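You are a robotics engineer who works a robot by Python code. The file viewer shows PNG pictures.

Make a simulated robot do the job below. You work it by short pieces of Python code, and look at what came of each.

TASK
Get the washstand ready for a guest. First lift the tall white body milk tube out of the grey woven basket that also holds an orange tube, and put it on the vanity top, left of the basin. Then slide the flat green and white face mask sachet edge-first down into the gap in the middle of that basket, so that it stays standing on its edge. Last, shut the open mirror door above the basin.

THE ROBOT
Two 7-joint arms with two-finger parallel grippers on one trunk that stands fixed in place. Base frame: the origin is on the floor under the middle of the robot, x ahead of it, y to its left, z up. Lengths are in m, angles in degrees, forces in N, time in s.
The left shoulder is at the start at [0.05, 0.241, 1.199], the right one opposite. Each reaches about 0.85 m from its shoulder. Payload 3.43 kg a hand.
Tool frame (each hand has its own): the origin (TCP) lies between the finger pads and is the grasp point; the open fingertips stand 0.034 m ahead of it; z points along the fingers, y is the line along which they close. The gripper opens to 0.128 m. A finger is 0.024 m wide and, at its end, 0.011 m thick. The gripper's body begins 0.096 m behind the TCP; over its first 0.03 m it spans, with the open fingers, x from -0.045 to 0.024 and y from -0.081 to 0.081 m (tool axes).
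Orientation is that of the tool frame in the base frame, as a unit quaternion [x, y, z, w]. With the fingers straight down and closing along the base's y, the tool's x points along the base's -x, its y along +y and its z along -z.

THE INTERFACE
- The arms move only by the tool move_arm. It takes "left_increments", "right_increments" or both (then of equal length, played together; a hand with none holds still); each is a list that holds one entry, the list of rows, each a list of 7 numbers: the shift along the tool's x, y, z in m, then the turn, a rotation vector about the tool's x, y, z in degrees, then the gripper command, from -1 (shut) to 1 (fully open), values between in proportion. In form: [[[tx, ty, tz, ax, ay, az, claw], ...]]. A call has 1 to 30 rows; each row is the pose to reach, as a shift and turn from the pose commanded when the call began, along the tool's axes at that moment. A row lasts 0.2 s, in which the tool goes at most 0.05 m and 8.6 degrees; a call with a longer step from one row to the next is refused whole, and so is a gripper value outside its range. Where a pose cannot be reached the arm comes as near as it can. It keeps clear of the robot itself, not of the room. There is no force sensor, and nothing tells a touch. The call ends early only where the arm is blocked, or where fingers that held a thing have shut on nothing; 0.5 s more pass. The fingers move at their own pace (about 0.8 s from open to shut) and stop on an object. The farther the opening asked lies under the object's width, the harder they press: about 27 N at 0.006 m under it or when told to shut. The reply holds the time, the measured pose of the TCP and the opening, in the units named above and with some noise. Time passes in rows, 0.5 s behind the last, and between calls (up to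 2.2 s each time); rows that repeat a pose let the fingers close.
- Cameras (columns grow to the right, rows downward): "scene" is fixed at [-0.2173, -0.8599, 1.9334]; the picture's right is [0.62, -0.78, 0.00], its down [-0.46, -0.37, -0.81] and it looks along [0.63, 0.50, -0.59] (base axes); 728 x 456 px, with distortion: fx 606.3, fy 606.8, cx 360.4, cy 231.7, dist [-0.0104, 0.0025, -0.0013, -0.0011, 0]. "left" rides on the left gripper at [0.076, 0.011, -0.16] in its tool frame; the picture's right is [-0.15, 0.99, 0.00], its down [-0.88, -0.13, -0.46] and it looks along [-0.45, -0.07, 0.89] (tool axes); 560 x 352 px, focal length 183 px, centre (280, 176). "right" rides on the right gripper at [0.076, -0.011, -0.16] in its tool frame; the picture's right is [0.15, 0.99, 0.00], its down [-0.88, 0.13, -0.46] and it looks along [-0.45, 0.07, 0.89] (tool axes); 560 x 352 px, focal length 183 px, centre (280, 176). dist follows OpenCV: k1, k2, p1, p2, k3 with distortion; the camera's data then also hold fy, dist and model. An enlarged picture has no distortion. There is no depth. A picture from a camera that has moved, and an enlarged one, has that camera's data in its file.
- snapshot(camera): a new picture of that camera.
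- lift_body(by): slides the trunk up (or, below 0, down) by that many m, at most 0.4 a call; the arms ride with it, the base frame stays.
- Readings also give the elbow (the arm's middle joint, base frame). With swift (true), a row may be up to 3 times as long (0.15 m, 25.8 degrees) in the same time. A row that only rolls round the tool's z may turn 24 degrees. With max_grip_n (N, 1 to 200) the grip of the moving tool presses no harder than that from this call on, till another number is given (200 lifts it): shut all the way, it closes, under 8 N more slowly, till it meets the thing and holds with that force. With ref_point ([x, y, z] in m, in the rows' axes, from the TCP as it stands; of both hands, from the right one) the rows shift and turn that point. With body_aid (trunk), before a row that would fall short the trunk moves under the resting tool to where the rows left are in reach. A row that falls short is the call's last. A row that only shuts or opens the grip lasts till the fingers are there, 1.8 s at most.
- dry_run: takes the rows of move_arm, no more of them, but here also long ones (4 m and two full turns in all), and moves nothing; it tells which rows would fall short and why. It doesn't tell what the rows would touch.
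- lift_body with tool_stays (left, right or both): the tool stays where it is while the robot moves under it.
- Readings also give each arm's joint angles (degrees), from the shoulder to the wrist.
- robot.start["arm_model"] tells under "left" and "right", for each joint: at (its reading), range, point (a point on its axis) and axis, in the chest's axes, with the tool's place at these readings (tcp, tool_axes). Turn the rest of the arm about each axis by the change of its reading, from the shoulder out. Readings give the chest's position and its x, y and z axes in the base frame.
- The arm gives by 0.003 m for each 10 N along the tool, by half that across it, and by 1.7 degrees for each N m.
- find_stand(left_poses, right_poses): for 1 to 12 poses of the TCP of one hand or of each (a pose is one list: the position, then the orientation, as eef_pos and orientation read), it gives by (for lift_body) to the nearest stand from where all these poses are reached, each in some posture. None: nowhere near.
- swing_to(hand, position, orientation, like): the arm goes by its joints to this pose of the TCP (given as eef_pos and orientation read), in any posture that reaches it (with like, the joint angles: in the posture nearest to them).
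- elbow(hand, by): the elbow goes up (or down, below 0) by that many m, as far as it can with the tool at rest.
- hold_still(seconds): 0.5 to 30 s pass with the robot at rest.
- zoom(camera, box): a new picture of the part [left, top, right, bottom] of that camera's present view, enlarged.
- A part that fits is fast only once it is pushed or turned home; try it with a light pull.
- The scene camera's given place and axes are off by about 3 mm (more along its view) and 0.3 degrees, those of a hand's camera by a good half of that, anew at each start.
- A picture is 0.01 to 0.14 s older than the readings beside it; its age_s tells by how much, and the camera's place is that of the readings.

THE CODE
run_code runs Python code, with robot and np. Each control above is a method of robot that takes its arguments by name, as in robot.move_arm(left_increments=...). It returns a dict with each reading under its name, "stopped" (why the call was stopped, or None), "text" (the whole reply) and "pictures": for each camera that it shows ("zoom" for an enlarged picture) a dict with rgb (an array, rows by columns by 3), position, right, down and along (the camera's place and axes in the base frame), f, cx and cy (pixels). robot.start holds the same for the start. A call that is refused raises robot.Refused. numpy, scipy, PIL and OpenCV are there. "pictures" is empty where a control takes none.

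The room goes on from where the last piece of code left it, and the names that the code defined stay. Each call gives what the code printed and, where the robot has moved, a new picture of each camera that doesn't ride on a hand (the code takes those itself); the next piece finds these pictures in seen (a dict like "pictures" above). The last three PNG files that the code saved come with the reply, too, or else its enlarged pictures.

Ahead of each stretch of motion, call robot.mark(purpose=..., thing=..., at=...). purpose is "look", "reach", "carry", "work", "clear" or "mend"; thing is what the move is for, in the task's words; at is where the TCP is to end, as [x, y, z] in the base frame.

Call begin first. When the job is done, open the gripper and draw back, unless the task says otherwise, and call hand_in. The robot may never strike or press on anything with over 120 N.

Request:
begin()

```text
The code runs in /workdir/runs/start0.
time_s: 0.0
left_eef_pos: [0.3039, -0.0191, 1.3753]
left_orientation: [0.0, 1.0, 0.0, 0.0]
left_opening: 0.1279
left_joint angles: [150.4, 0.7, -93.8, 59.3, -33.0, 115.2, -109.8]
left_elbow: [0.2044, 0.2261, 1.4677]
right_eef_pos: [0.2613, -0.2651, 1.34]
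right_orientation: [0.0, 1.0, 0.0, 0.0]
right_opening: 0.128
right_joint angles: [0.0, 136.8, 48.7, 97.2, -29.8, 114.7, -136.1]
right_elbow: [0.063, -0.4377, 1.4354]
trunk travel left (down, up): [-0.37, 0.031]
chest position: [-0.0003, 0.0012, 1.1987]
chest axes: [[1.0, 0.0, 0.0], [0.0, 1.0, 0.0], [0.0, 0.0, 1.0]]
at 0 s; pictures: scene
```

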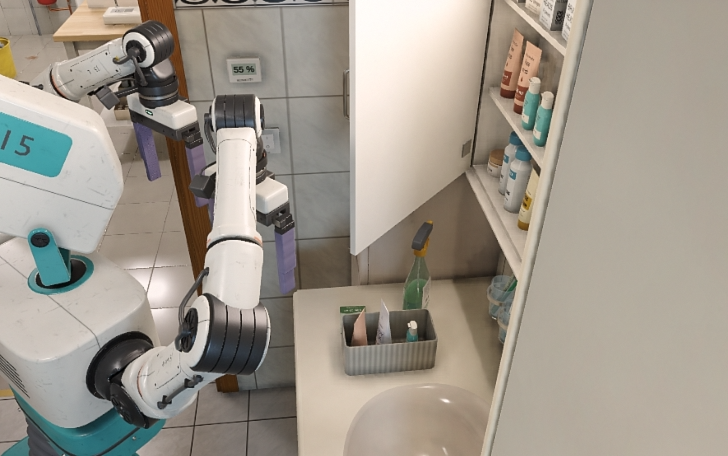

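```python
from PIL import Image
import json
print(robot.start.keys())
print(robot.start['arm_model'])
def save(p,name,s=1):
    im=Image.fromarray(p['rgb'])
    if s!=1: im=im.resize((im.width*s,im.height*s),Image.LANCZOS)
    im.save(name)
z=robot.zoom(camera='scene',box=[300,260,480,390]); z1=z['pictures']['zoom']; save(z1,'z1.png')
print({k:v for k,v in z1.items() if k!='rgb'}, z1['rgb'].shape)
l=robot.snapshot(camera='left')['pictures']['left']; save(l,'l.png',2)
r=robot.snapshot(camera='right')['pictures']['right']; save(r,'r.png',2)
L0=l;R0=r
print({k:v for k,v in l.items() if k!='rgb'})
print({k:v for k,v in r.items() if k!='rgb'})
print({k:v for k,v in robot.start['pictures']['scene'].items() if k!='rgb'})
```

```text
dict_keys(['stopped', 'text', 'time_s', 'left_eef_pos', 'left_orientation', 'left_opening', 'left_joint angles', 'left_elbow', 'right_eef_pos', 'right_orientation', 'right_opening', 'right_joint angles', 'right_elbow', 'trunk travel left (down, up)', 'chest position', 'chest axes', 'pictures', 'arm_model'])
{'left': {'at': [150.43, 0.74, -93.82, 59.26, -33.01, 115.16, -109.84], 'range': [[-66.0, 170.0], [-23.0, 147.0], [-147.0, 147.0], [2.0, 144.0], [-164.0, 164.0], [-115.0, 115.0], [-172.0, 172.0]], 'point': [[0.05, 0.1768, 0.0], [0.05, 0.2412, 0.0], [0.0959, 0.2423, 0.0809], [0.2043, 0.2252, 0.2692], [0.2416, 0.1539, 0.3252], [0.3043, -0.0197, 0.4121], [0.3043, -0.0197, 0.3571]], 'axis': [[0.0, -1.0, 0.0], [-0.8697, 0.0, 0.4935], [-0.4935, -0.0128, -0.8697], [0.8674, 0.0666, -0.4931], [-0.3075, 0.8509, -0.4259], [0.9405, 0.3398, -0.0002], [-0.0001, 0.0008, 1.0]], 'slides': [False, False, False, False, False, False, False], 'tcp': [0.3043, -0.0199, 0.1761], 'tool_axes': [[-1.0, -0.0004, -0.0001], [-0.0004, 1.0, -0.0008], [0.0001, -0.0008, -1.0]]},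 'right': {'at': [-0.01, 136.84, 48.67, 97.24, -29.82, 114.66, -136.13], 'range': [[-66.0, 170.0], [-23.0, 147.0], [-147.0, 147.0], [2.0, 144.0], [-164.0, 164.0], [-115.0, 115.0], [-172.0, 172.0]], 'point': [[0.05, -0.1767, 0.0], [0.05, -0.2411, 0.0], [0.05, -0.3048, 0.0678], [0.0633, -0.4422, 0.2364], [0.1278, -0.394, 0.2922], [0.2615, -0.2655, 0.3774], [0.2615, -0.2655, 0.3224]], 'axis': [[0.0, -1.0, 0.0], [-1.0, 0.0, 0.0002], [0.0002, -0.684, 0.7295], [-0.7508, 0.4818, 0.4519], [0.6553, 0.6296, 0.4174], [-0.6929, 0.7211, 0.0], [0.0001, 0.0002, -1.0]], 'slides': [False, False, False, False, False, False, False], 'tcp': [0.2615, -0.2655, 0.1414], 'tool_axes': [[-1.0, 0.0002, -0.0001], [0.0002, 1.0, 0.0002], [0.0001, 0.0002, -1.0]]}}
{'position': array([-0.2173, -0.8599,  1.9334]), 'right': array([ 0.6232, -0.7821,  0.    ]), 'down': array([-0.46  , -0.3666, -0.8087]), 'along': array([ 0.6325,  0.504 , -0.5882]), 'f': 2108.4, 'cx': 260.5, 'cy': -98.4, 'age_s': 0.08} (453, 728, 3)
{'position': array([ 0.2281, -0.0085,  1.5334]), 'right': array([ 1.465e-01,  9.892e-01, -7.000e-04]), 'down': array([ 0.8807, -0.1301,  0.4555]), 'along': array([ 0.4504, -0.0673, -0.8902]), 'f': 183.3, 'cx': 280.0, 'cy': 176.0, 'age_s': 0.041}
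{'position': array([ 0.187 , -0.2759,  1.4997]), 'right': array([-1.474e-01,  9.891e-01,  8.000e-04]), 'down': array([0.8807, 0.1308, 0.4553]), 'along': array([ 0.4502,  0.0678, -0.8904]), 'f': 183.3, 'cx': 280.0, 'cy': 176.0, 'age_s': 0.032}
{'position': array([-0.2173, -0.8599,  1.9334]), 'right': array([ 0.6232, -0.7821,  0.    ]), 'down': array([-0.46  , -0.3666, -0.8087]), 'along': array([ 0.6325,  0.504 , -0.5882]), 'f': 606.3, 'cx': 360.4, 'cy': 231.7, 'fy': 606.8, 'dist': array([-0.0104,  0.0025, -0.0013, -0.0011,  0.    ]), 'model': 'radial', 'age_s': 0.08}
at 0 s; pictures: z1.png, l.png, r.png
```

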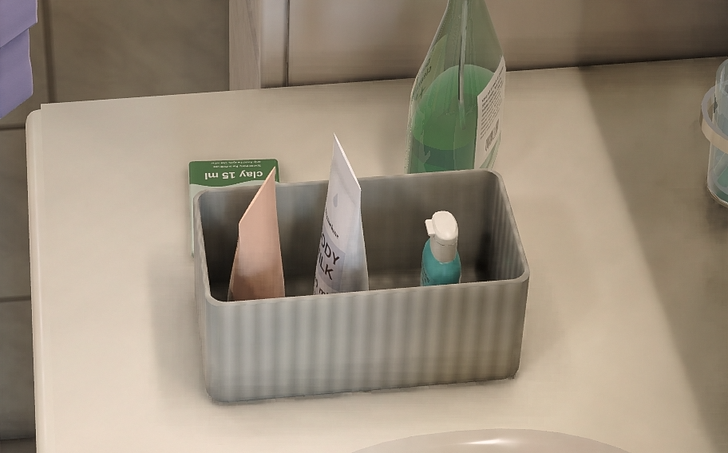

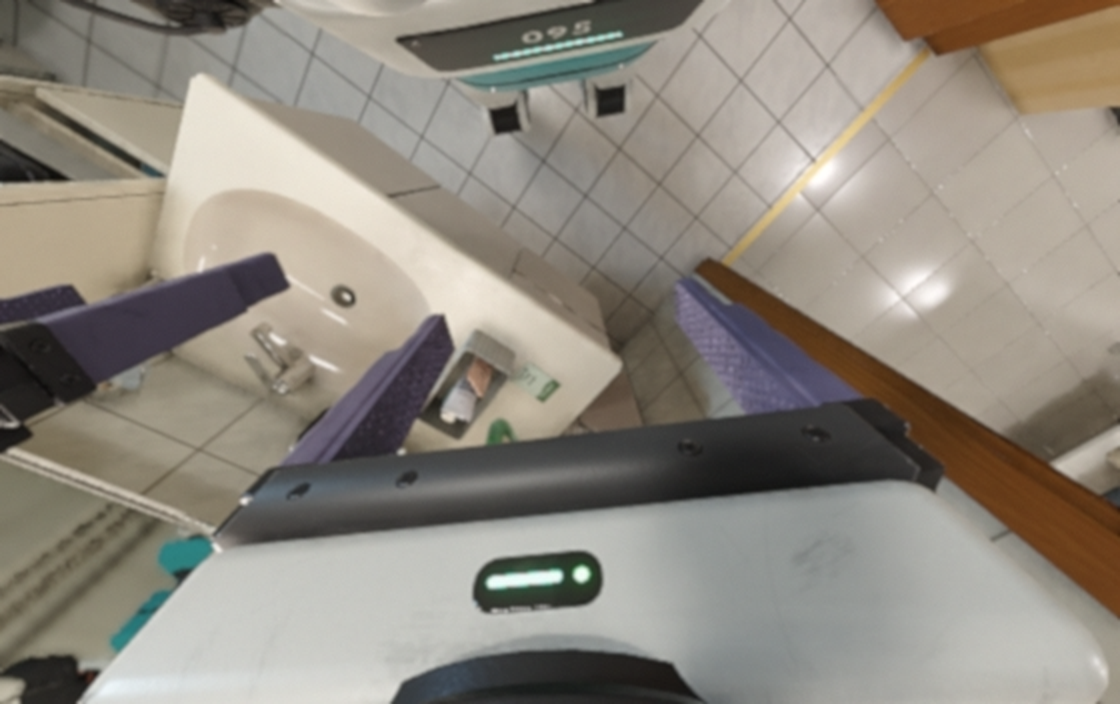

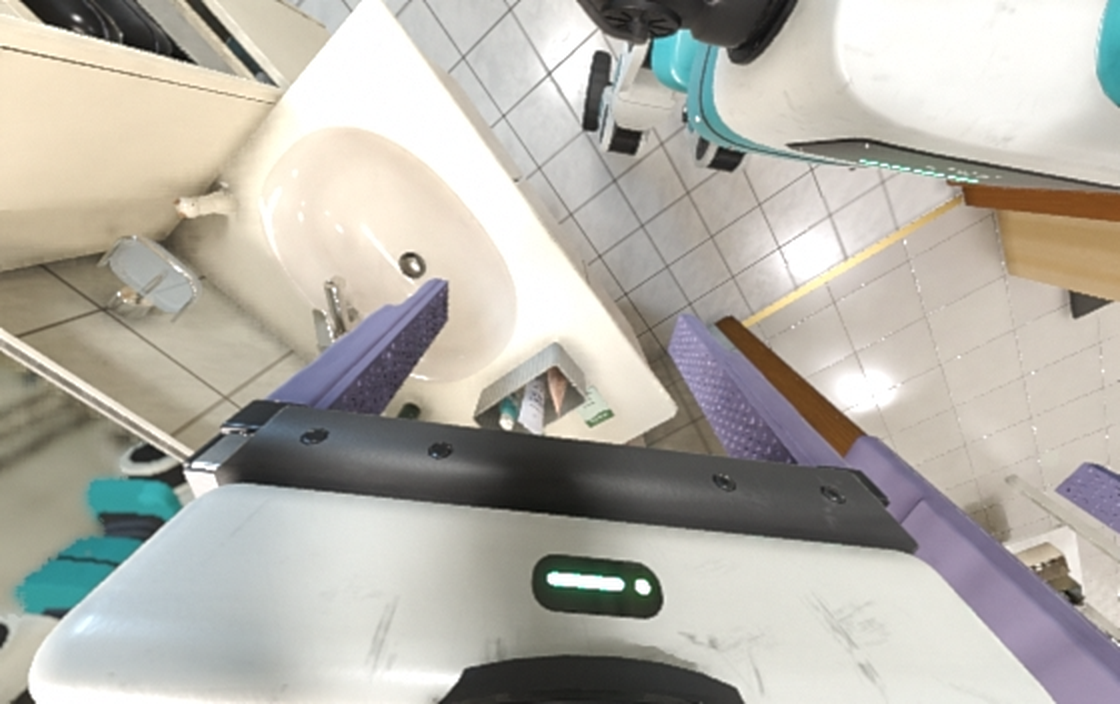

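```python
def zoom(cam,box,name=None):
    p=robot.zoom(camera=cam,box=box)['pictures']['zoom']
    if name: save(p,name)
    return p
zs=zoom('scene',[325,285,446,385],'zs.png')
zl=zoom('left',[195,150,320,230],'zl.png')
zr=zoom('right',[225,155,345,231],'zr.png')
for p in (zs,zl,zr): print(p['rgb'].shape,p['f'],p['cx'],p['cy'])
```

```text
(453, 728, 3) 2742.5 249.9 -241.2
(352, 560, 3) 806.3 379.0 114.4
(352, 560, 3) 848.8 256.8 97.3
at 0 s; pictures: zs.png, zl.png, zr.png
```

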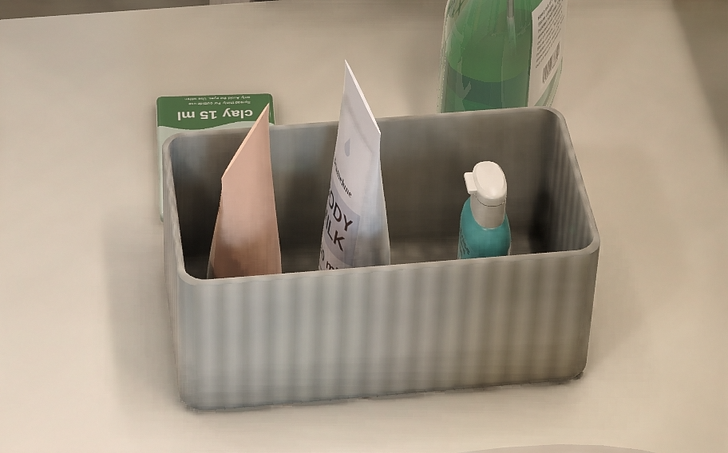

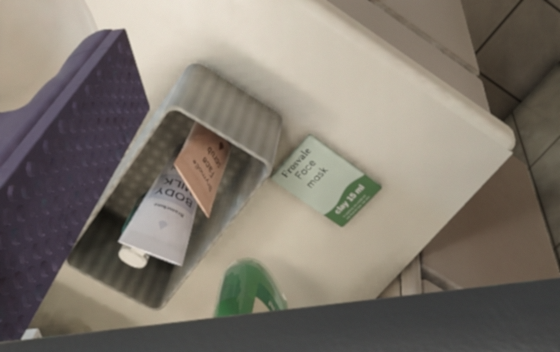

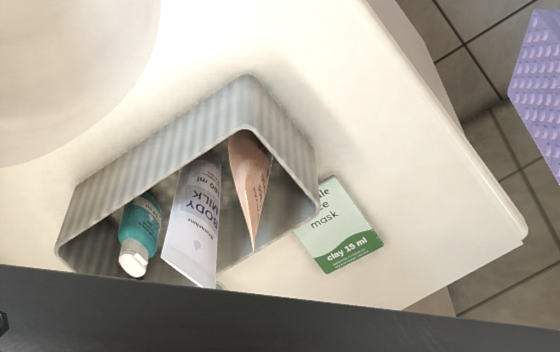

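```python
import cv2
from scipy.spatial.transform import Rotation as Rot, Slerp
def ray(p,u,v):
    if 'dist' in p and p.get('dist') is not None:
        K=np.array([[p['f'],0,p['cx']],[0,p.get('fy',p['f']),p['cy']],[0,0,1]])
        x,y=cv2.undistortPoints(np.array([[[u,v]]],float),K,np.array(p['dist']))[0,0]
    else:
        x=(u-p['cx'])/p['f'];y=(v-p['cy'])/p['f']
    d=np.array(p['along'])+x*np.array(p['right'])+y*np.array(p['down'])
    return np.array(p['position']),d/np.linalg.norm(d)
def tri(*obs):
    A=np.zeros((3,3));b=np.zeros(3);rs=[]
    for p,u,v in obs:
        o,d=ray(p,u,v);M=np.eye(3)-np.outer(d,d);A+=M;b+=M@o;rs.append((o,M))
    X=np.linalg.solve(A,b)
    return X.round(4),[round(float(np.linalg.norm(M@(X-o))),4) for o,M in rs]
def onz(p,u,v,z):
    o,d=ray(p,u,v);return (o+d*(z-o[2])/d[2]).round(4)
def proj(p,X):
    d=np.array(X)-np.array(p['position']);zz=d@p['along']
    return np.array([p['cx']+p['f']*(d@p['right'])/zz,p['cy']+p['f']*(d@p['down'])/zz])
np.set_printoptions(suppress=True,precision=4)
print('sachet green corner front',tri((zs,157,96),(zl,383,186),(zr,384,244)))
print('sachet green corner back',tri((zs,272,94),(zl,342,227),(zr,327,274)))
print('vanity corner',tri((z1,30,112),(zl,513,133),(zr,528,230)))
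print('white tube L',tri((zs,346,61),(zl,182,265),(zr,214,289)))
print('white tube R',tri((zs,380,134),(zl,119,241),(zr,161,256)))
print('orange L',tri((zs,269,103),(zl,209,218),(zr,254,252)))
print('orange R',tri((zs,222,179),(zl,175,163),(zr,229,152)))
print('pump',tri((zs,489,177),(zl,132,257),(zr,132,264)))
print('basket front right top',tri((zs,183,281),(zl,169,108),(zr,244,126)))
print('basket front left top',tri((zs,166,138),(zl,272,168),(zr,319,209)))
print('basket back right top',tri((zs,597,250),(zl,68,262),(zr,56,250)))
print('basket back left top',tri((zs,556,109),(zl,160,307)))
```

```text
sachet green corner front (array([ 0.6789, -0.0726,  0.8151]), [0.0048, 0.0032, 0.0025])
sachet green corner back (array([ 0.7244, -0.1232,  0.814 ]), [0.0041, 0.0027, 0.0015])
vanity corner (array([0.6436, 0.0666, 0.8096]), [0.0081, 0.0077, 0.0018])
white tube L (array([ 0.6336, -0.2426,  0.9709]), [0.0052, 0.0012, 0.0046])
white tube R (array([ 0.6015, -0.2883,  0.973 ]), [0.0035, 0.0023, 0.0012])
orange L (array([ 0.605 , -0.2152,  0.9492]), [0.0032, 0.0023, 0.0011])
orange R (array([ 0.5377, -0.2368,  0.9462]), [0.0126, 0.0103, 0.0214])
pump (array([ 0.6651, -0.3139,  0.9084]), [0.0046, 0.003, 0.0017])
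basket front right top (array([ 0.5119, -0.2358,  0.9099]), [0.0011, 0.0015, 0.0015])
basket front left top (array([ 0.5863, -0.1612,  0.9058]), [0.0028, 0.0016, 0.0026])
basket back right top (array([ 0.6669, -0.3816,  0.8986]), [0.0028, 0.0017, 0.0013])
basket back left top (array([ 0.7378, -0.3082,  0.8998]), [0.0048, 0.0048])
at 0 s; pictures: none, as the robot has not moved
```

```python
S0=robot.snapshot(camera='scene')['pictures']['scene']; save(S0,'s0.png',2)
zd=zoom('scene',[300,0,600,280],'zd.png')
ze=zoom('scene',[380,200,560,340],'ze.png')
for p in (zd,ze): print(p['rgb'].shape,p['f'],p['cx'],p['cy'])
```

```text
(453, 728, 3) 980.2 218.3 374.8
(453, 728, 3) 1958.7 8.8 102.3
at 0 s; pictures: s0.png, zd.png, ze.png
```

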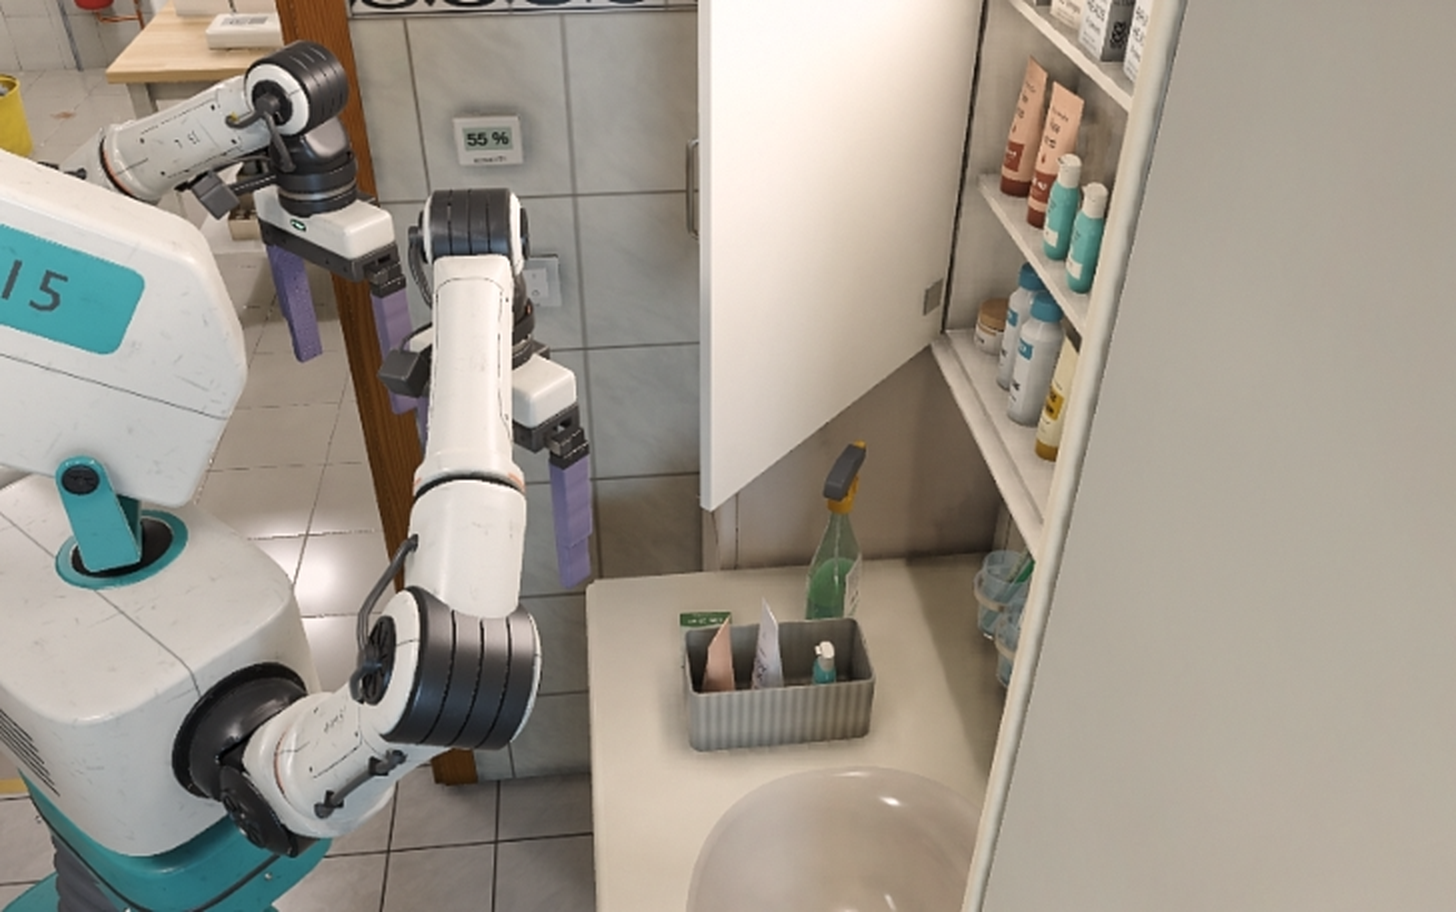

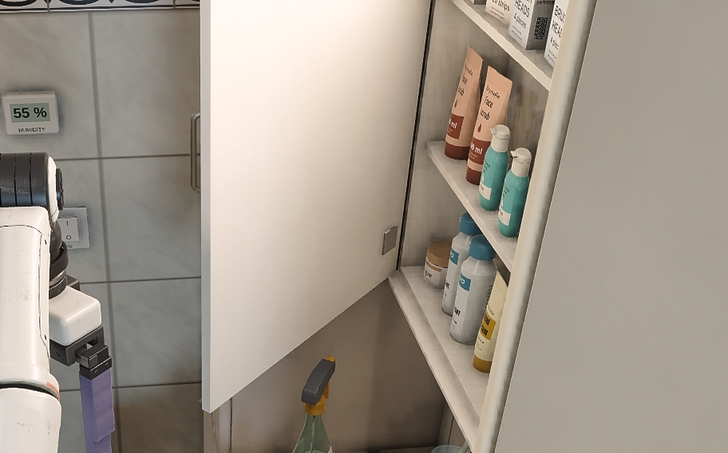

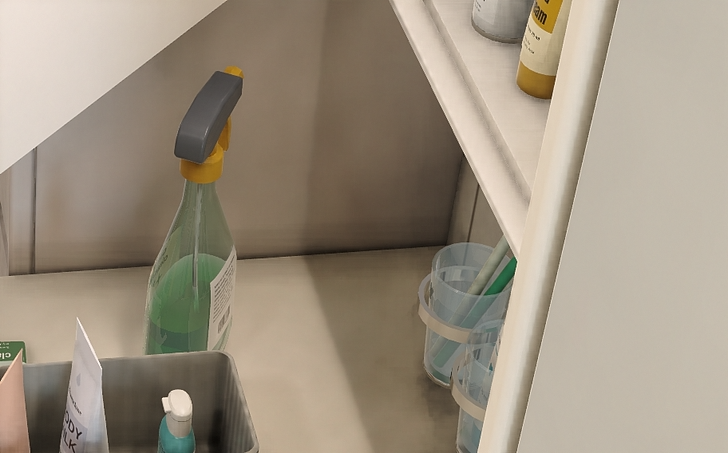

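```python
zt=0.81
A=onz(S0,294,292,zt);B=onz(S0,298,455,zt);C=onz(ze,445,246,zt)
print(A,B,C, np.degrees(np.arctan2(*(A-B)[1::-1])), np.degrees(np.arctan2(*(C-A)[1::-1])))
for P,pts in ((L0,[(98,37),(310,181)]),(R0,[(190,0),(338,204)])):
    a,b=[onz(P,*q,zt) for q in pts];print(a,b,np.degrees(np.arctan2(*(b-a)[1::-1])))
th=np.radians(-42.5)
U=np.array([np.cos(th),np.sin(th),0]);W=np.array([-np.sin(th),np.cos(th),0]);Z=np.array([0,0,1.])
M=np.array([U,W,Z])
def loc(X): return (M@np.array(X)).round(4)
def base(q): return M.T@np.array(q,float)
print('A,B,C',loc(A),loc(B),loc(C))
for zb in (1.1,1.15,1.2,1.25,1.3):
    h=loc(onz(S0,467,171,zb));f=loc(onz(S0,355,254,zb));g=loc(onz(S0,517,277,zb))
    print(zb,h,f,g,np.linalg.norm(h-f),np.degrees(np.arctan2(-(f-h)[0],-(f-h)[1])))
for n,X in dict(s1=[0.6789,-0.0726,0.8151],s2=[0.7244,-0.1232,0.814],wl=[0.6336,-0.2426,0.9709],wr=[0.6015,-0.2883,0.973],ol=[0.605,-0.2152,0.9492],pump=[0.6651,-0.3139,0.9084],bfr=[0.5119,-0.2358,0.9099],bfl=[0.5863,-0.1612,0.9058],bbr=[0.6669,-0.3816,0.8986],bbl=[0.7378,-0.3082,0.8998],LS=[0.05,0.241,1.199],RS=[0.05,-0.241,1.199],LT=[0.3039,-0.0191,1.3753],RT=[0.2613,-0.2651,1.34],cam=S0['position']).items(): print(n,loc(X))
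a=zoom('left',[0,180,200,352],'a.png');b=zoom('right',[0,140,200,352],'b.png')
```

```text
[0.6539 0.0696 0.81  ] [ 0.2877 -0.2906  0.81  ] [ 1.0623 -0.3343  0.81  ] 44.52675267172597 -44.68259464449689
[ 0.0155 -0.5655  0.81  ] [0.6388 0.0665 0.81  ] 45.39708858509477
[ 0.0192 -0.5581  0.81  ] [0.6393 0.0609 0.81  ] 44.94913619489309
A,B,C [0.4351 0.4931 0.81  ] [ 0.4084 -0.0199  0.81  ] [1.0091 0.4712 0.81  ]
1.1 [0.928  0.5821 1.1   ] [0.574  0.2698 1.1   ] [0.902  0.1379 1.1   ] 0.4720670397305875 48.581152520425086
1.15 [0.8976 0.5004 1.15  ] [0.5648 0.2067 1.15  ] [0.8731 0.0828 1.15  ] 0.4438643148530866 48.57121008909895
1.2 [0.8672 0.4187 1.2   ] [0.5556 0.1437 1.2   ] [0.8442 0.0277 1.2   ] 0.4155954282712937 48.57025344068286
1.25 [0.8367 0.3369 1.25  ] [0.5465 0.0807 1.25  ] [ 0.8154 -0.0275  1.25  ] 0.38711042352279795 48.56066623459768
1.3 [0.8063 0.2551 1.3   ] [0.5372 0.0177 1.3   ] [ 0.7865 -0.0825  1.3   ] 0.3588503448514436 48.581264134644364
s1 [0.5496 0.4051 0.8151]
s2 [0.6173 0.3986 0.814 ]
wl [0.631  0.2492 0.9709]
wr [0.6382 0.1938 0.973 ]
ol [0.5914 0.2501 0.9492]
pump [0.7024 0.2179 0.9084]
bfr [0.5367 0.172  0.9099]
bfl [0.5412 0.2772 0.9058]
bbr [0.7495 0.1692 0.8986]
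bbl [0.7522 0.2712 0.8998]
LS [-0.126   0.2115  1.199 ]
RS [ 0.1997 -0.1439  1.199 ]
LT [0.237  0.1912 1.3753]
RT [ 0.3717 -0.0189  1.34  ]
cam [ 0.4207 -0.7808  1.9334]
at 0 s; pictures: a.png, b.png
```

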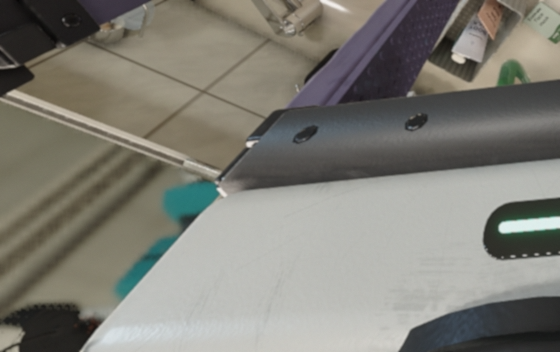

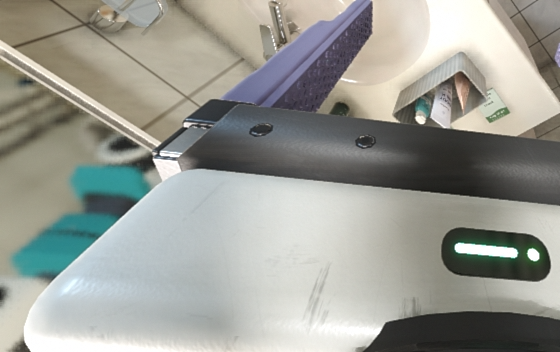

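```python
th=np.radians(-45)
U=np.array([np.cos(th),np.sin(th),0]);W=np.array([-np.sin(th),np.cos(th),0]);M=np.array([U,W,Z])
def uzline(p,u,v):
    o,d=ray(p,u,v);o=M@o;d=M@d
    return [(z,round(o[0]+d[0]*(z-o[2])/d[2],4),round(o[1]+d[1]*(z-o[2])/d[2],4)) for z in (1.1,1.15,1.2,1.25)]
print(uzline(a,10,92));print(uzline(a,205,166));print(uzline(a,10,102))
print(uzline(b,2,41));print(uzline(b,150,139));print(uzline(b,2,57))
print(uzline(S0,467,175));print(uzline(S0,517,277))
print('A,B,C',loc(A),loc(B),loc(C))
for n,X in dict(s1=[0.6789,-0.0726,0.8151],s2=[0.7244,-0.1232,0.814],wl=[0.6336,-0.2426,0.9709],wr=[0.6015,-0.2883,0.973],ol=[0.605,-0.2152,0.9492],pump=[0.6651,-0.3139,0.9084],bfr=[0.5119,-0.2358,0.9099],bfl=[0.5863,-0.1612,0.9058],bbr=[0.6669,-0.3816,0.8986],bbl=[0.7378,-0.3082,0.8998],LS=[0.05,0.241,1.199],RS=[0.05,-0.241,1.199],LT=[0.3039,-0.0191,1.3753],RT=[0.2613,-0.2651,1.34],cam=S0['position']).items(): print(n,loc(X))
for zb in (1.15,1.175,1.2,1.225):
    h=loc(onz(zd,392,275,zb));f=loc(onz(zd,211,412,zb));f2=loc(onz(zd,202,409,zb));g=loc(onz(S0,517,277,zb))
    print(zb,h,f,f2,g,np.linalg.norm(h-f),np.degrees(np.arctan2(-(f-h)[0],-(f-h)[1])))
```

```text
[(1.1, np.float64(0.9871), np.float64(-0.2925)), (1.15, np.float64(0.8925), np.float64(-0.2409)), (1.2, np.float64(0.7979), np.float64(-0.1892)), (1.25, np.float64(0.7034), np.float64(-0.1375))]
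[(1.1, np.float64(0.9874), np.float64(-0.0177)), (1.15, np.float64(0.8928), np.float64(0.0022)), (1.2, np.float64(0.7982), np.float64(0.0222)), (1.25, np.float64(0.7036), np.float64(0.0421))]
[(1.1, np.float64(1.0112), np.float64(-0.2916)), (1.15, np.float64(0.9139), np.float64(-0.2401)), (1.2, np.float64(0.8165), np.float64(-0.1885)), (1.25, np.float64(0.7191), np.float64(-0.1369))]
[(1.1, np.float64(0.9619), np.float64(-0.3163)), (1.15, np.float64(0.8825), np.float64(-0.2846)), (1.2, np.float64(0.8031), np.float64(-0.2529)), (1.25, np.float64(0.7237), np.float64(-0.2212))]
[(1.1, np.float64(0.9687), np.float64(-0.0957)), (1.15, np.float64(0.8885), np.float64(-0.0916)), (1.2, np.float64(0.8083), np.float64(-0.0875)), (1.25, np.float64(0.728), np.float64(-0.0834))]
[(1.1, np.float64(0.9912), np.float64(-0.3063)), (1.15, np.float64(0.9082), np.float64(-0.2759)), (1.2, np.float64(0.8251), np.float64(-0.2454)), (1.25, np.float64(0.7421), np.float64(-0.215))]
[(1.1, np.float64(0.8964), np.float64(0.6014)), (1.15, np.float64(0.8699), np.float64(0.5196)), (1.2, np.float64(0.8434), np.float64(0.4379)), (1.25, np.float64(0.8168), np.float64(0.3561))]
[(1.1, np.float64(0.8951), np.float64(0.1771)), (1.15, np.float64(0.8686), np.float64(0.1208)), (1.2, np.float64(0.8422), np.float64(0.0645)), (1.25, np.float64(0.8158), np.float64(0.0081))]
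A,B,C [0.4132 0.5116 0.81  ] [ 0.4089 -0.0021  0.81  ] [0.9875 0.5148 0.81  ]
s1 [0.5314 0.4287 0.8151]
s2 [0.5993 0.4251 0.814 ]
wl [0.6196 0.2765 0.9709]
wr [0.6292 0.2215 0.973 ]
ol [0.58   0.2756 0.9492]
pump [0.6923 0.2483 0.9084]
bfr [0.5287 0.1952 0.9099]
bfl [0.5286 0.3006 0.9058]
bbr [0.7414 0.2017 0.8986]
bbl [0.7396 0.3038 0.8998]
LS [-0.1351  0.2058  1.199 ]
RS [ 0.2058 -0.1351  1.199 ]
LT [0.2284 0.2014 1.3753]
RT [ 0.3722 -0.0027  1.34  ]
cam [ 0.4544 -0.7617  1.9334]
1.15 [0.8782 0.5442 1.15  ] [0.5569 0.2285 1.15  ] [0.546  0.2361 1.15  ] [0.8686 0.1208 1.15  ] 0.4504444249849253 45.50368618496729
1.175 [0.8647 0.5025 1.175 ] [0.5536 0.1969 1.175 ] [0.543  0.2043 1.175 ] [0.8555 0.0926 1.175 ] 0.4360900939026247 45.5109752437409
1.2 [0.8511 0.4608 1.2   ] [0.5503 0.1653 1.2   ] [0.5401 0.1724 1.2   ] [0.8422 0.0645 1.2   ] 0.42166442818905175 45.50923970368759
1.225 [0.8376 0.4192 1.225 ] [0.5471 0.1337 1.225 ] [0.5371 0.1406 1.225 ] [0.829  0.0363 1.225 ] 0.4073088508736337 45.497346705382775
at 0 s; pictures: none, as the robot has not moved
```

```python
def crop(p,box,name,s):
    im=Image.fromarray(p['rgb']).crop(box); im=im.resize((im.width*s,im.height*s),Image.BICUBIC); im.save(name); return im
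zl6=zoom('left',[218,158,311,217]); zr6=zoom('right',[232,166,325,225])
i1=crop(zl6,(210,110,410,290),'c1.png',4); i2=crop(zr6,(300,130,500,310),'c2.png',4)
im=Image.new('RGB',(1600,720));im.paste(i1,(0,0));im.paste(i2,(800,0));im.save('c12.png')
crop(zs,(130,70,330,250),'c3.png',5)
zg=zoom('scene',[80,10,330,300]); save(zg,'zg.png',2)
```

```text
at 0 s; pictures: c12.png, c3.png, zg.png
```

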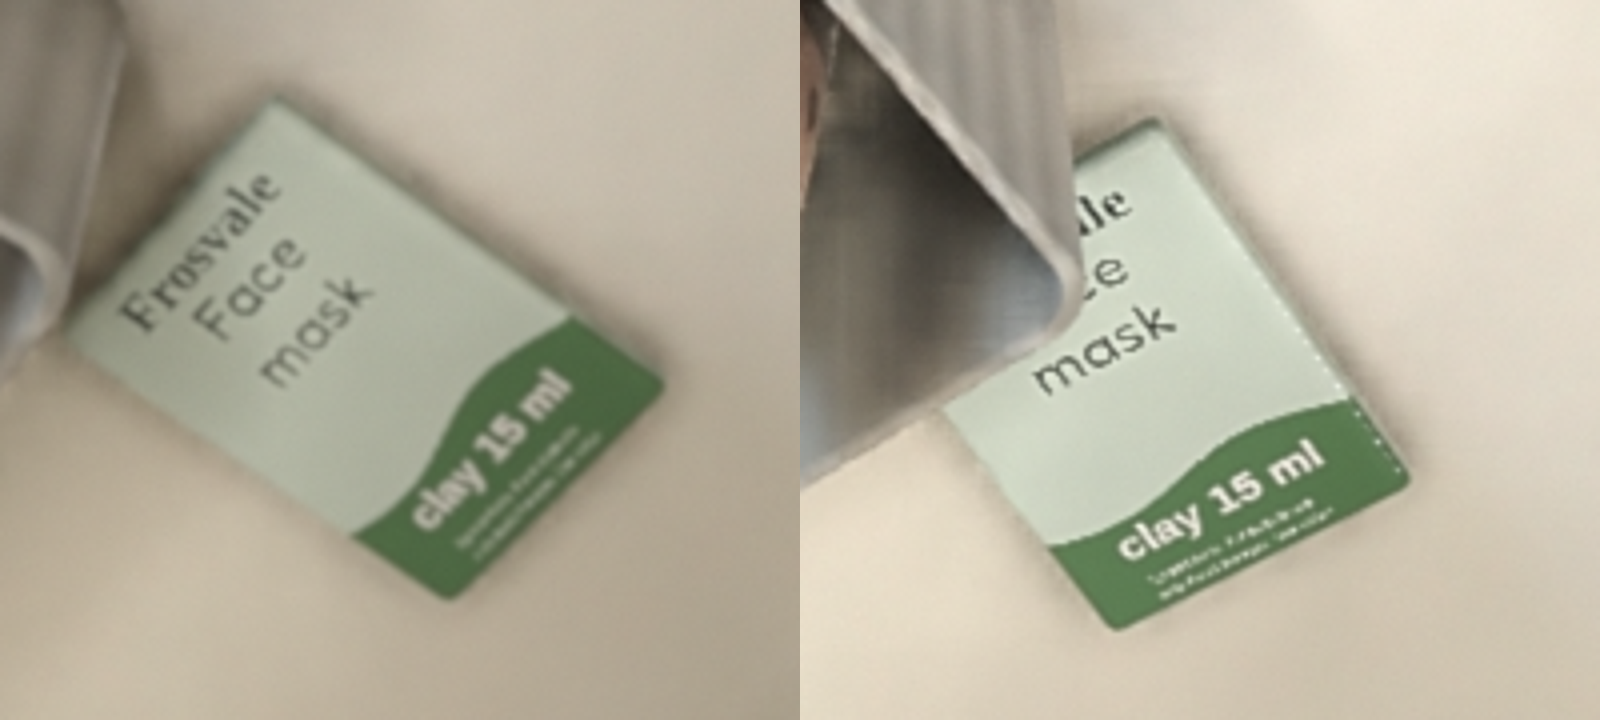

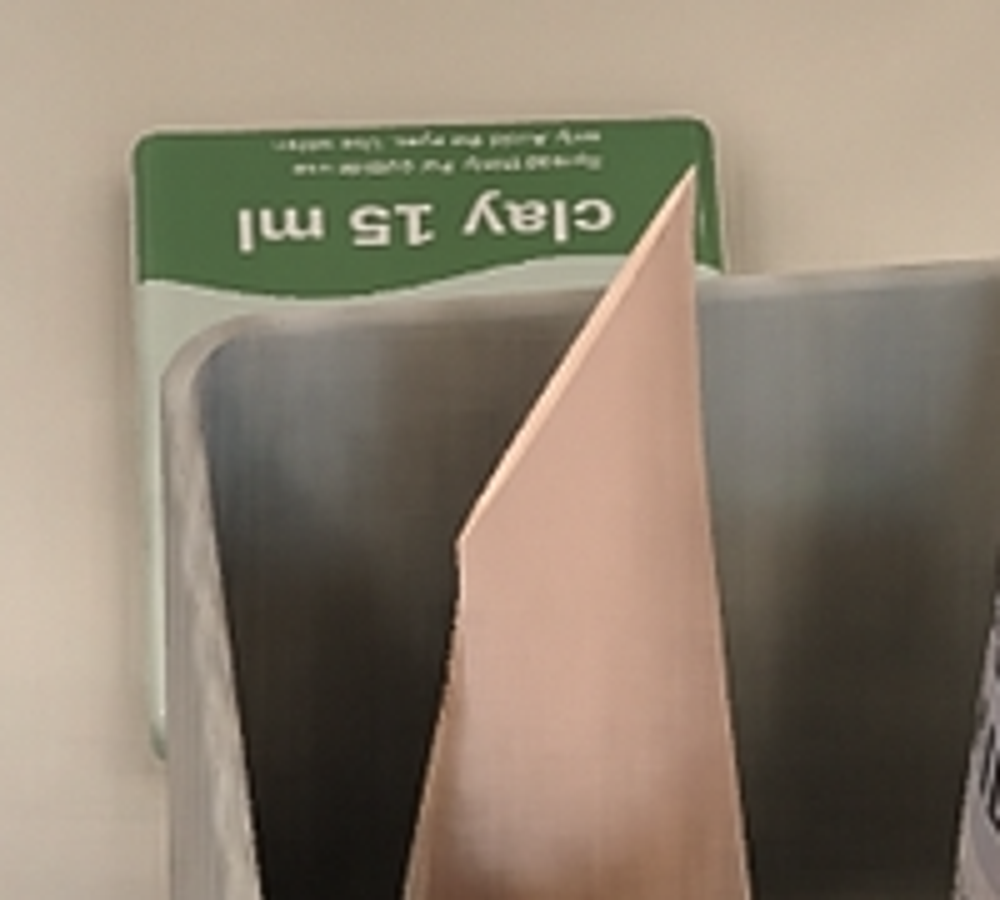

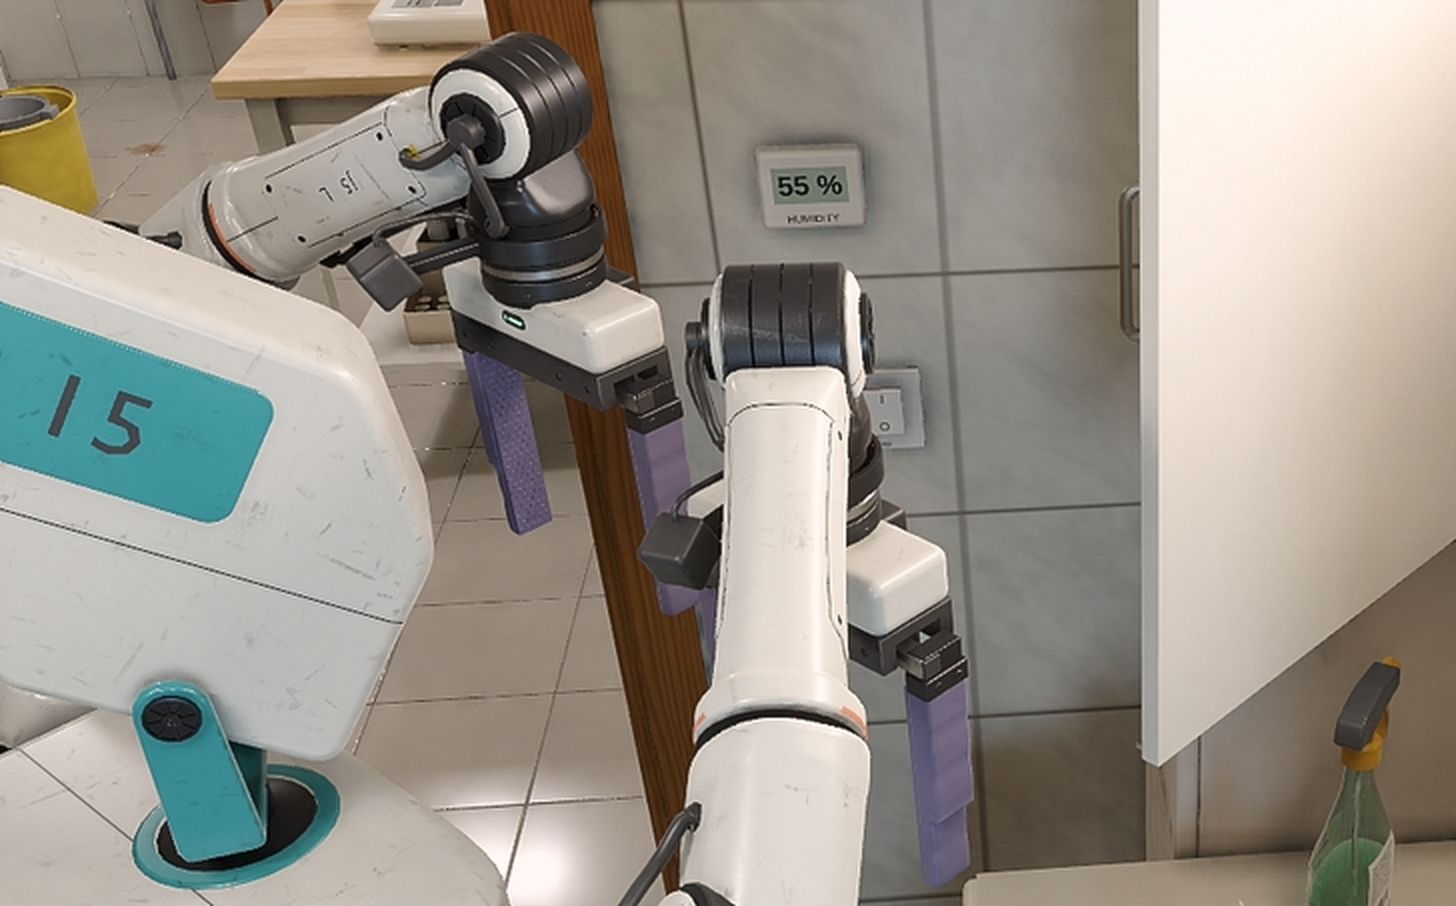

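```python
cl=lambda x,y:(zl6,210+x/4,110+y/4); cr=lambda x,y:(zr6,300+(x-800)/4,130+y/4); cs=lambda x,y:(zs,130+x/5,70+y/5)
def tl(*o):
    X,e=tri(*o); return loc(X),e
print(tl(cl(668,384),cr(1414,484)),tl(cl(668,384),cr(1414,484),cs(133,131)))
print(tl(cl(451,604),cr(1114,634)),tl(cl(451,604),cr(1114,634),cs(710,117)))
print(tl(cl(277,100),cr(1163,135)),tl(cl(277,100),cr(1163,135),cs(150,715)))
print(loc(onz(*cl(64,335),0.817)))
save(zl6,'zl6.png',2);save(zr6,'zr6.png',2)
for q in [(430,384),(380,394),(345,450)]: print('basin',loc(onz(S0,*q,0.81)))
print('floor line',loc(onz(S0,260,389,0)),loc(onz(S0,225,392,0)))
print('spray',tl((ze,188,345),(zl,250,290)))
```

```text
(array([0.5322, 0.4296, 0.8115]), [0.0009, 0.0009]) (array([0.5315, 0.4284, 0.8167]), [0.0027, 0.0014, 0.0036])
(array([0.6001, 0.4262, 0.8103]), [0.0008, 0.0008]) (array([0.5998, 0.4256, 0.8142]), [0.0027, 0.0013, 0.0037])
(array([0.5254, 0.333 , 0.813 ]), [0.0015, 0.0015]) (array([0.5252, 0.3326, 0.8176]), [0.0033, 0.0009, 0.0035])
[0.5886 0.3274 0.817 ]
basin [0.722  0.1518 0.81  ]
basin [0.6015 0.1363 0.81  ]
basin [ 0.5078 -0.0013  0.81  ]
floor line [0.2341 0.8623 0.    ] [0.096  0.8627 0.    ]
spray (array([0.7282, 0.3912, 0.8247]), [0.0072, 0.0072])
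at 0 s; pictures: zl6.png, zr6.png
```

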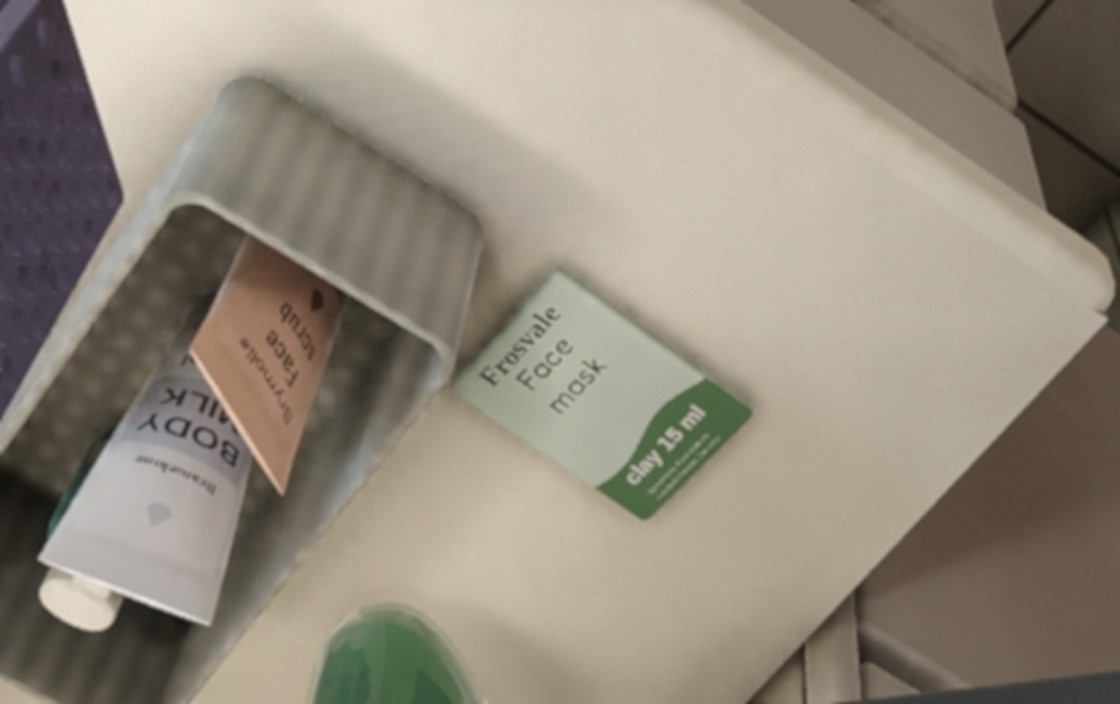

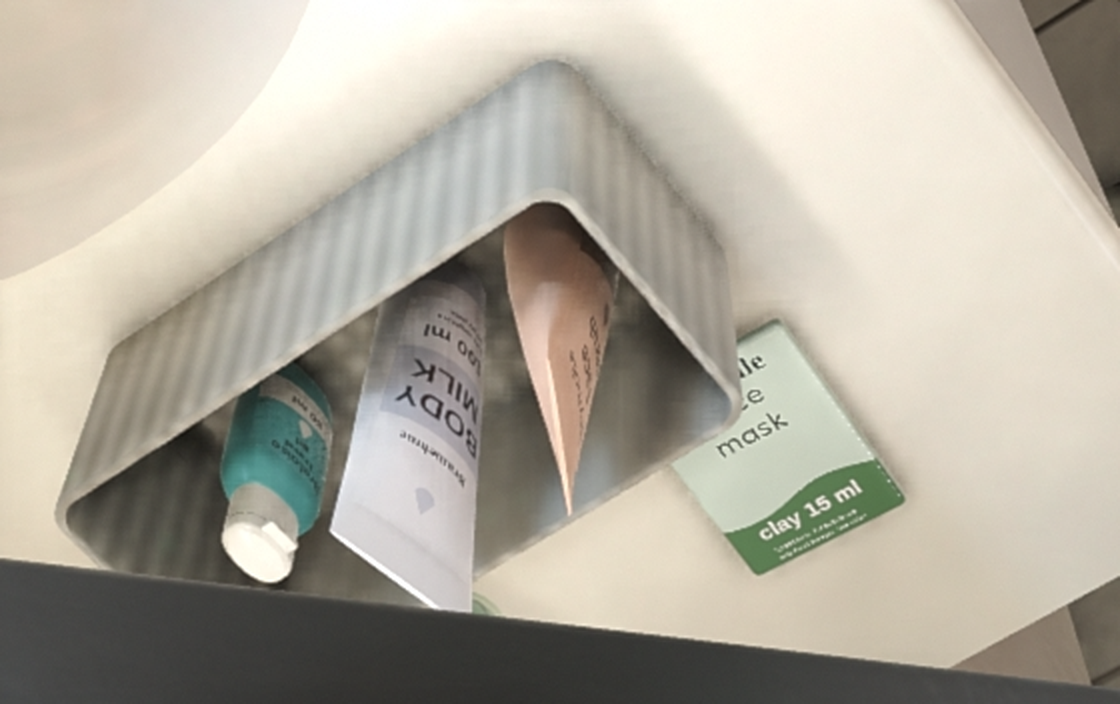

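```python
from scipy.optimize import least_squares
AM=robot.start['arm_model']
CH=np.array([0,0,1.199])
def fk(h,q,ch=None):
    ch=CH if ch is None else ch
    m=AM[h];R=np.eye(3);t=np.zeros(3);pts=[]
    for i in range(7):
        p=np.array(m['point'][i]);ax=np.array(m['axis'][i]);ax=ax/np.linalg.norm(ax)
        pts.append(R@p+t+ch)
        Ri=Rot.from_rotvec(ax*np.radians(q[i]-m['at'][i])).as_matrix()
        t=R@(p-Ri@p)+t;R=R@Ri
    return R@np.array(m['tcp'])+t+ch, R@np.array(m['tool_axes']).T, np.array(pts)
def ik(h,p,R,q0,ch=None,reg=2e-4):
    rg=np.array(AM[h]['range']);q0=np.clip(np.array(q0,float),rg[:,0]+.01,rg[:,1]-.01)
    def f(q):
        P,RR,_=fk(h,q,ch)
        return np.r_[(P-p)*5,Rot.from_matrix(RR@R.T).as_rotvec(),reg*(q-q0)]
    s=least_squares(f,q0,bounds=(rg[:,0],rg[:,1]))
    return s.x,np.linalg.norm(s.fun[:6])
def ori(head,pitch,roll=0):
    # heading in the vanity frame (0=+u, 90=+w), pitch down, roll 0 = camera underneath
    hd=base([np.cos(np.radians(head)),np.sin(np.radians(head)),0]);g=np.radians(pitch)
    z=hd*np.cos(g)-Z*np.sin(g);x=-hd*np.sin(g)-Z*np.cos(g);y=np.cross(z,x)
    return np.c_[x,y,z]@Rot.from_euler('z',roll,degrees=True).as_matrix()
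def rows_for(p0,R0,poses):
    return [list(map(float,np.r_[R0.T@(p-p0),Rot.from_matrix(R0.T@R).as_rotvec(degrees=True),g])) for p,R,g in poses]
rs=[robot.snapshot(camera='right') for i in range(6)]
for r in rs: print(r['time_s'],r['right_eef_pos'],r['right_orientation'],r['pictures']['right']['position'],r['pictures']['right']['along']) if 'right_eef_pos' in r else print(r['text'],r['pictures']['right']['position'],r['pictures']['right']['along'])
R00=Rot.from_quat([0,1,0,0]).as_matrix()
def track(h,q,pa,Ra,pb,Rb,n=12):
    sl=Slerp([0,1],Rot.from_matrix([Ra,Rb]))
    for s in np.linspace(0,1,n)[1:]:
        q,e=ik(h,pa+(pb-pa)*s,sl(s).as_matrix(),q)
    _,_,pts=fk(h,q)
    print(h,q.round(0),round(e,4),'elbow',loc(pts[3]),'wrist',loc(pts[5]))
    return q
pR=np.array(robot.start['right_eef_pos']);pL=np.array(robot.start['left_eef_pos'])
qR=robot.start['right_joint angles'];qL=robot.start['left_joint angles']
for roll in (0,180):
    track('right',qR,pR,R00,base([0.627,0.235,0.957]),ori(100,40,roll))
    print(robot.dry_run(right_increments=[rows_for(pR,R00,[(base([0.627,0.235,0.957]),ori(100,40,roll),0)])])['text'])
track('left',qL,pL,R00,base([0.53,0.38,0.845]),ori(-3,45,0))
d=robot.dry_run(left_increments=[rows_for(pL,R00,[(base([0.53,0.38,0.845]),ori(-3,45,0),0)])]);print(d)
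```

```text
taken [ 0.187  -0.2759  1.4997] [ 0.4502  0.0678 -0.8904]
taken [ 0.187  -0.2759  1.4997] [ 0.4502  0.0678 -0.8904]
taken [ 0.187  -0.2759  1.4997] [ 0.4502  0.0678 -0.8904]
taken [ 0.187  -0.2759  1.4997] [ 0.4502  0.0678 -0.8904]
taken [ 0.187  -0.2759  1.4997] [ 0.4502  0.0678 -0.8904]
taken [ 0.187  -0.2759  1.4997] [ 0.4502  0.0678 -0.8904]
right [ -60.  147.    7.   78. -135.  -41. -118.] 0.0007 elbow [ 0.4907 -0.0864  1.3131] wrist [0.6582 0.0569 1.1086]
right hand would fall short: row 1 (row 1: joint 1, 7 at its end (1 is at the shoulder); short by 0.197 m and 28.0 degrees; another posture of the arm reaches the last pose; with body_aid the robot looks for a place from which the rows are in reach)
right [-66. 133.  30.  78.   8.  34. -95.] 0.0002 elbow [ 0.5077 -0.1459  1.2716] wrist [0.6584 0.057  1.1087]
every row is in reach
left [  82.   -0. -118.   53.  -91.   18. -165.] 0.0006 elbow [0.0951 0.4077 1.1464] wrist [0.3633 0.3886 1.0119]
{'stopped': None, 'text': 'every row is in reach', 'every row is in reach': '', 'pictures': {}}
at 0 s; pictures: scene
```

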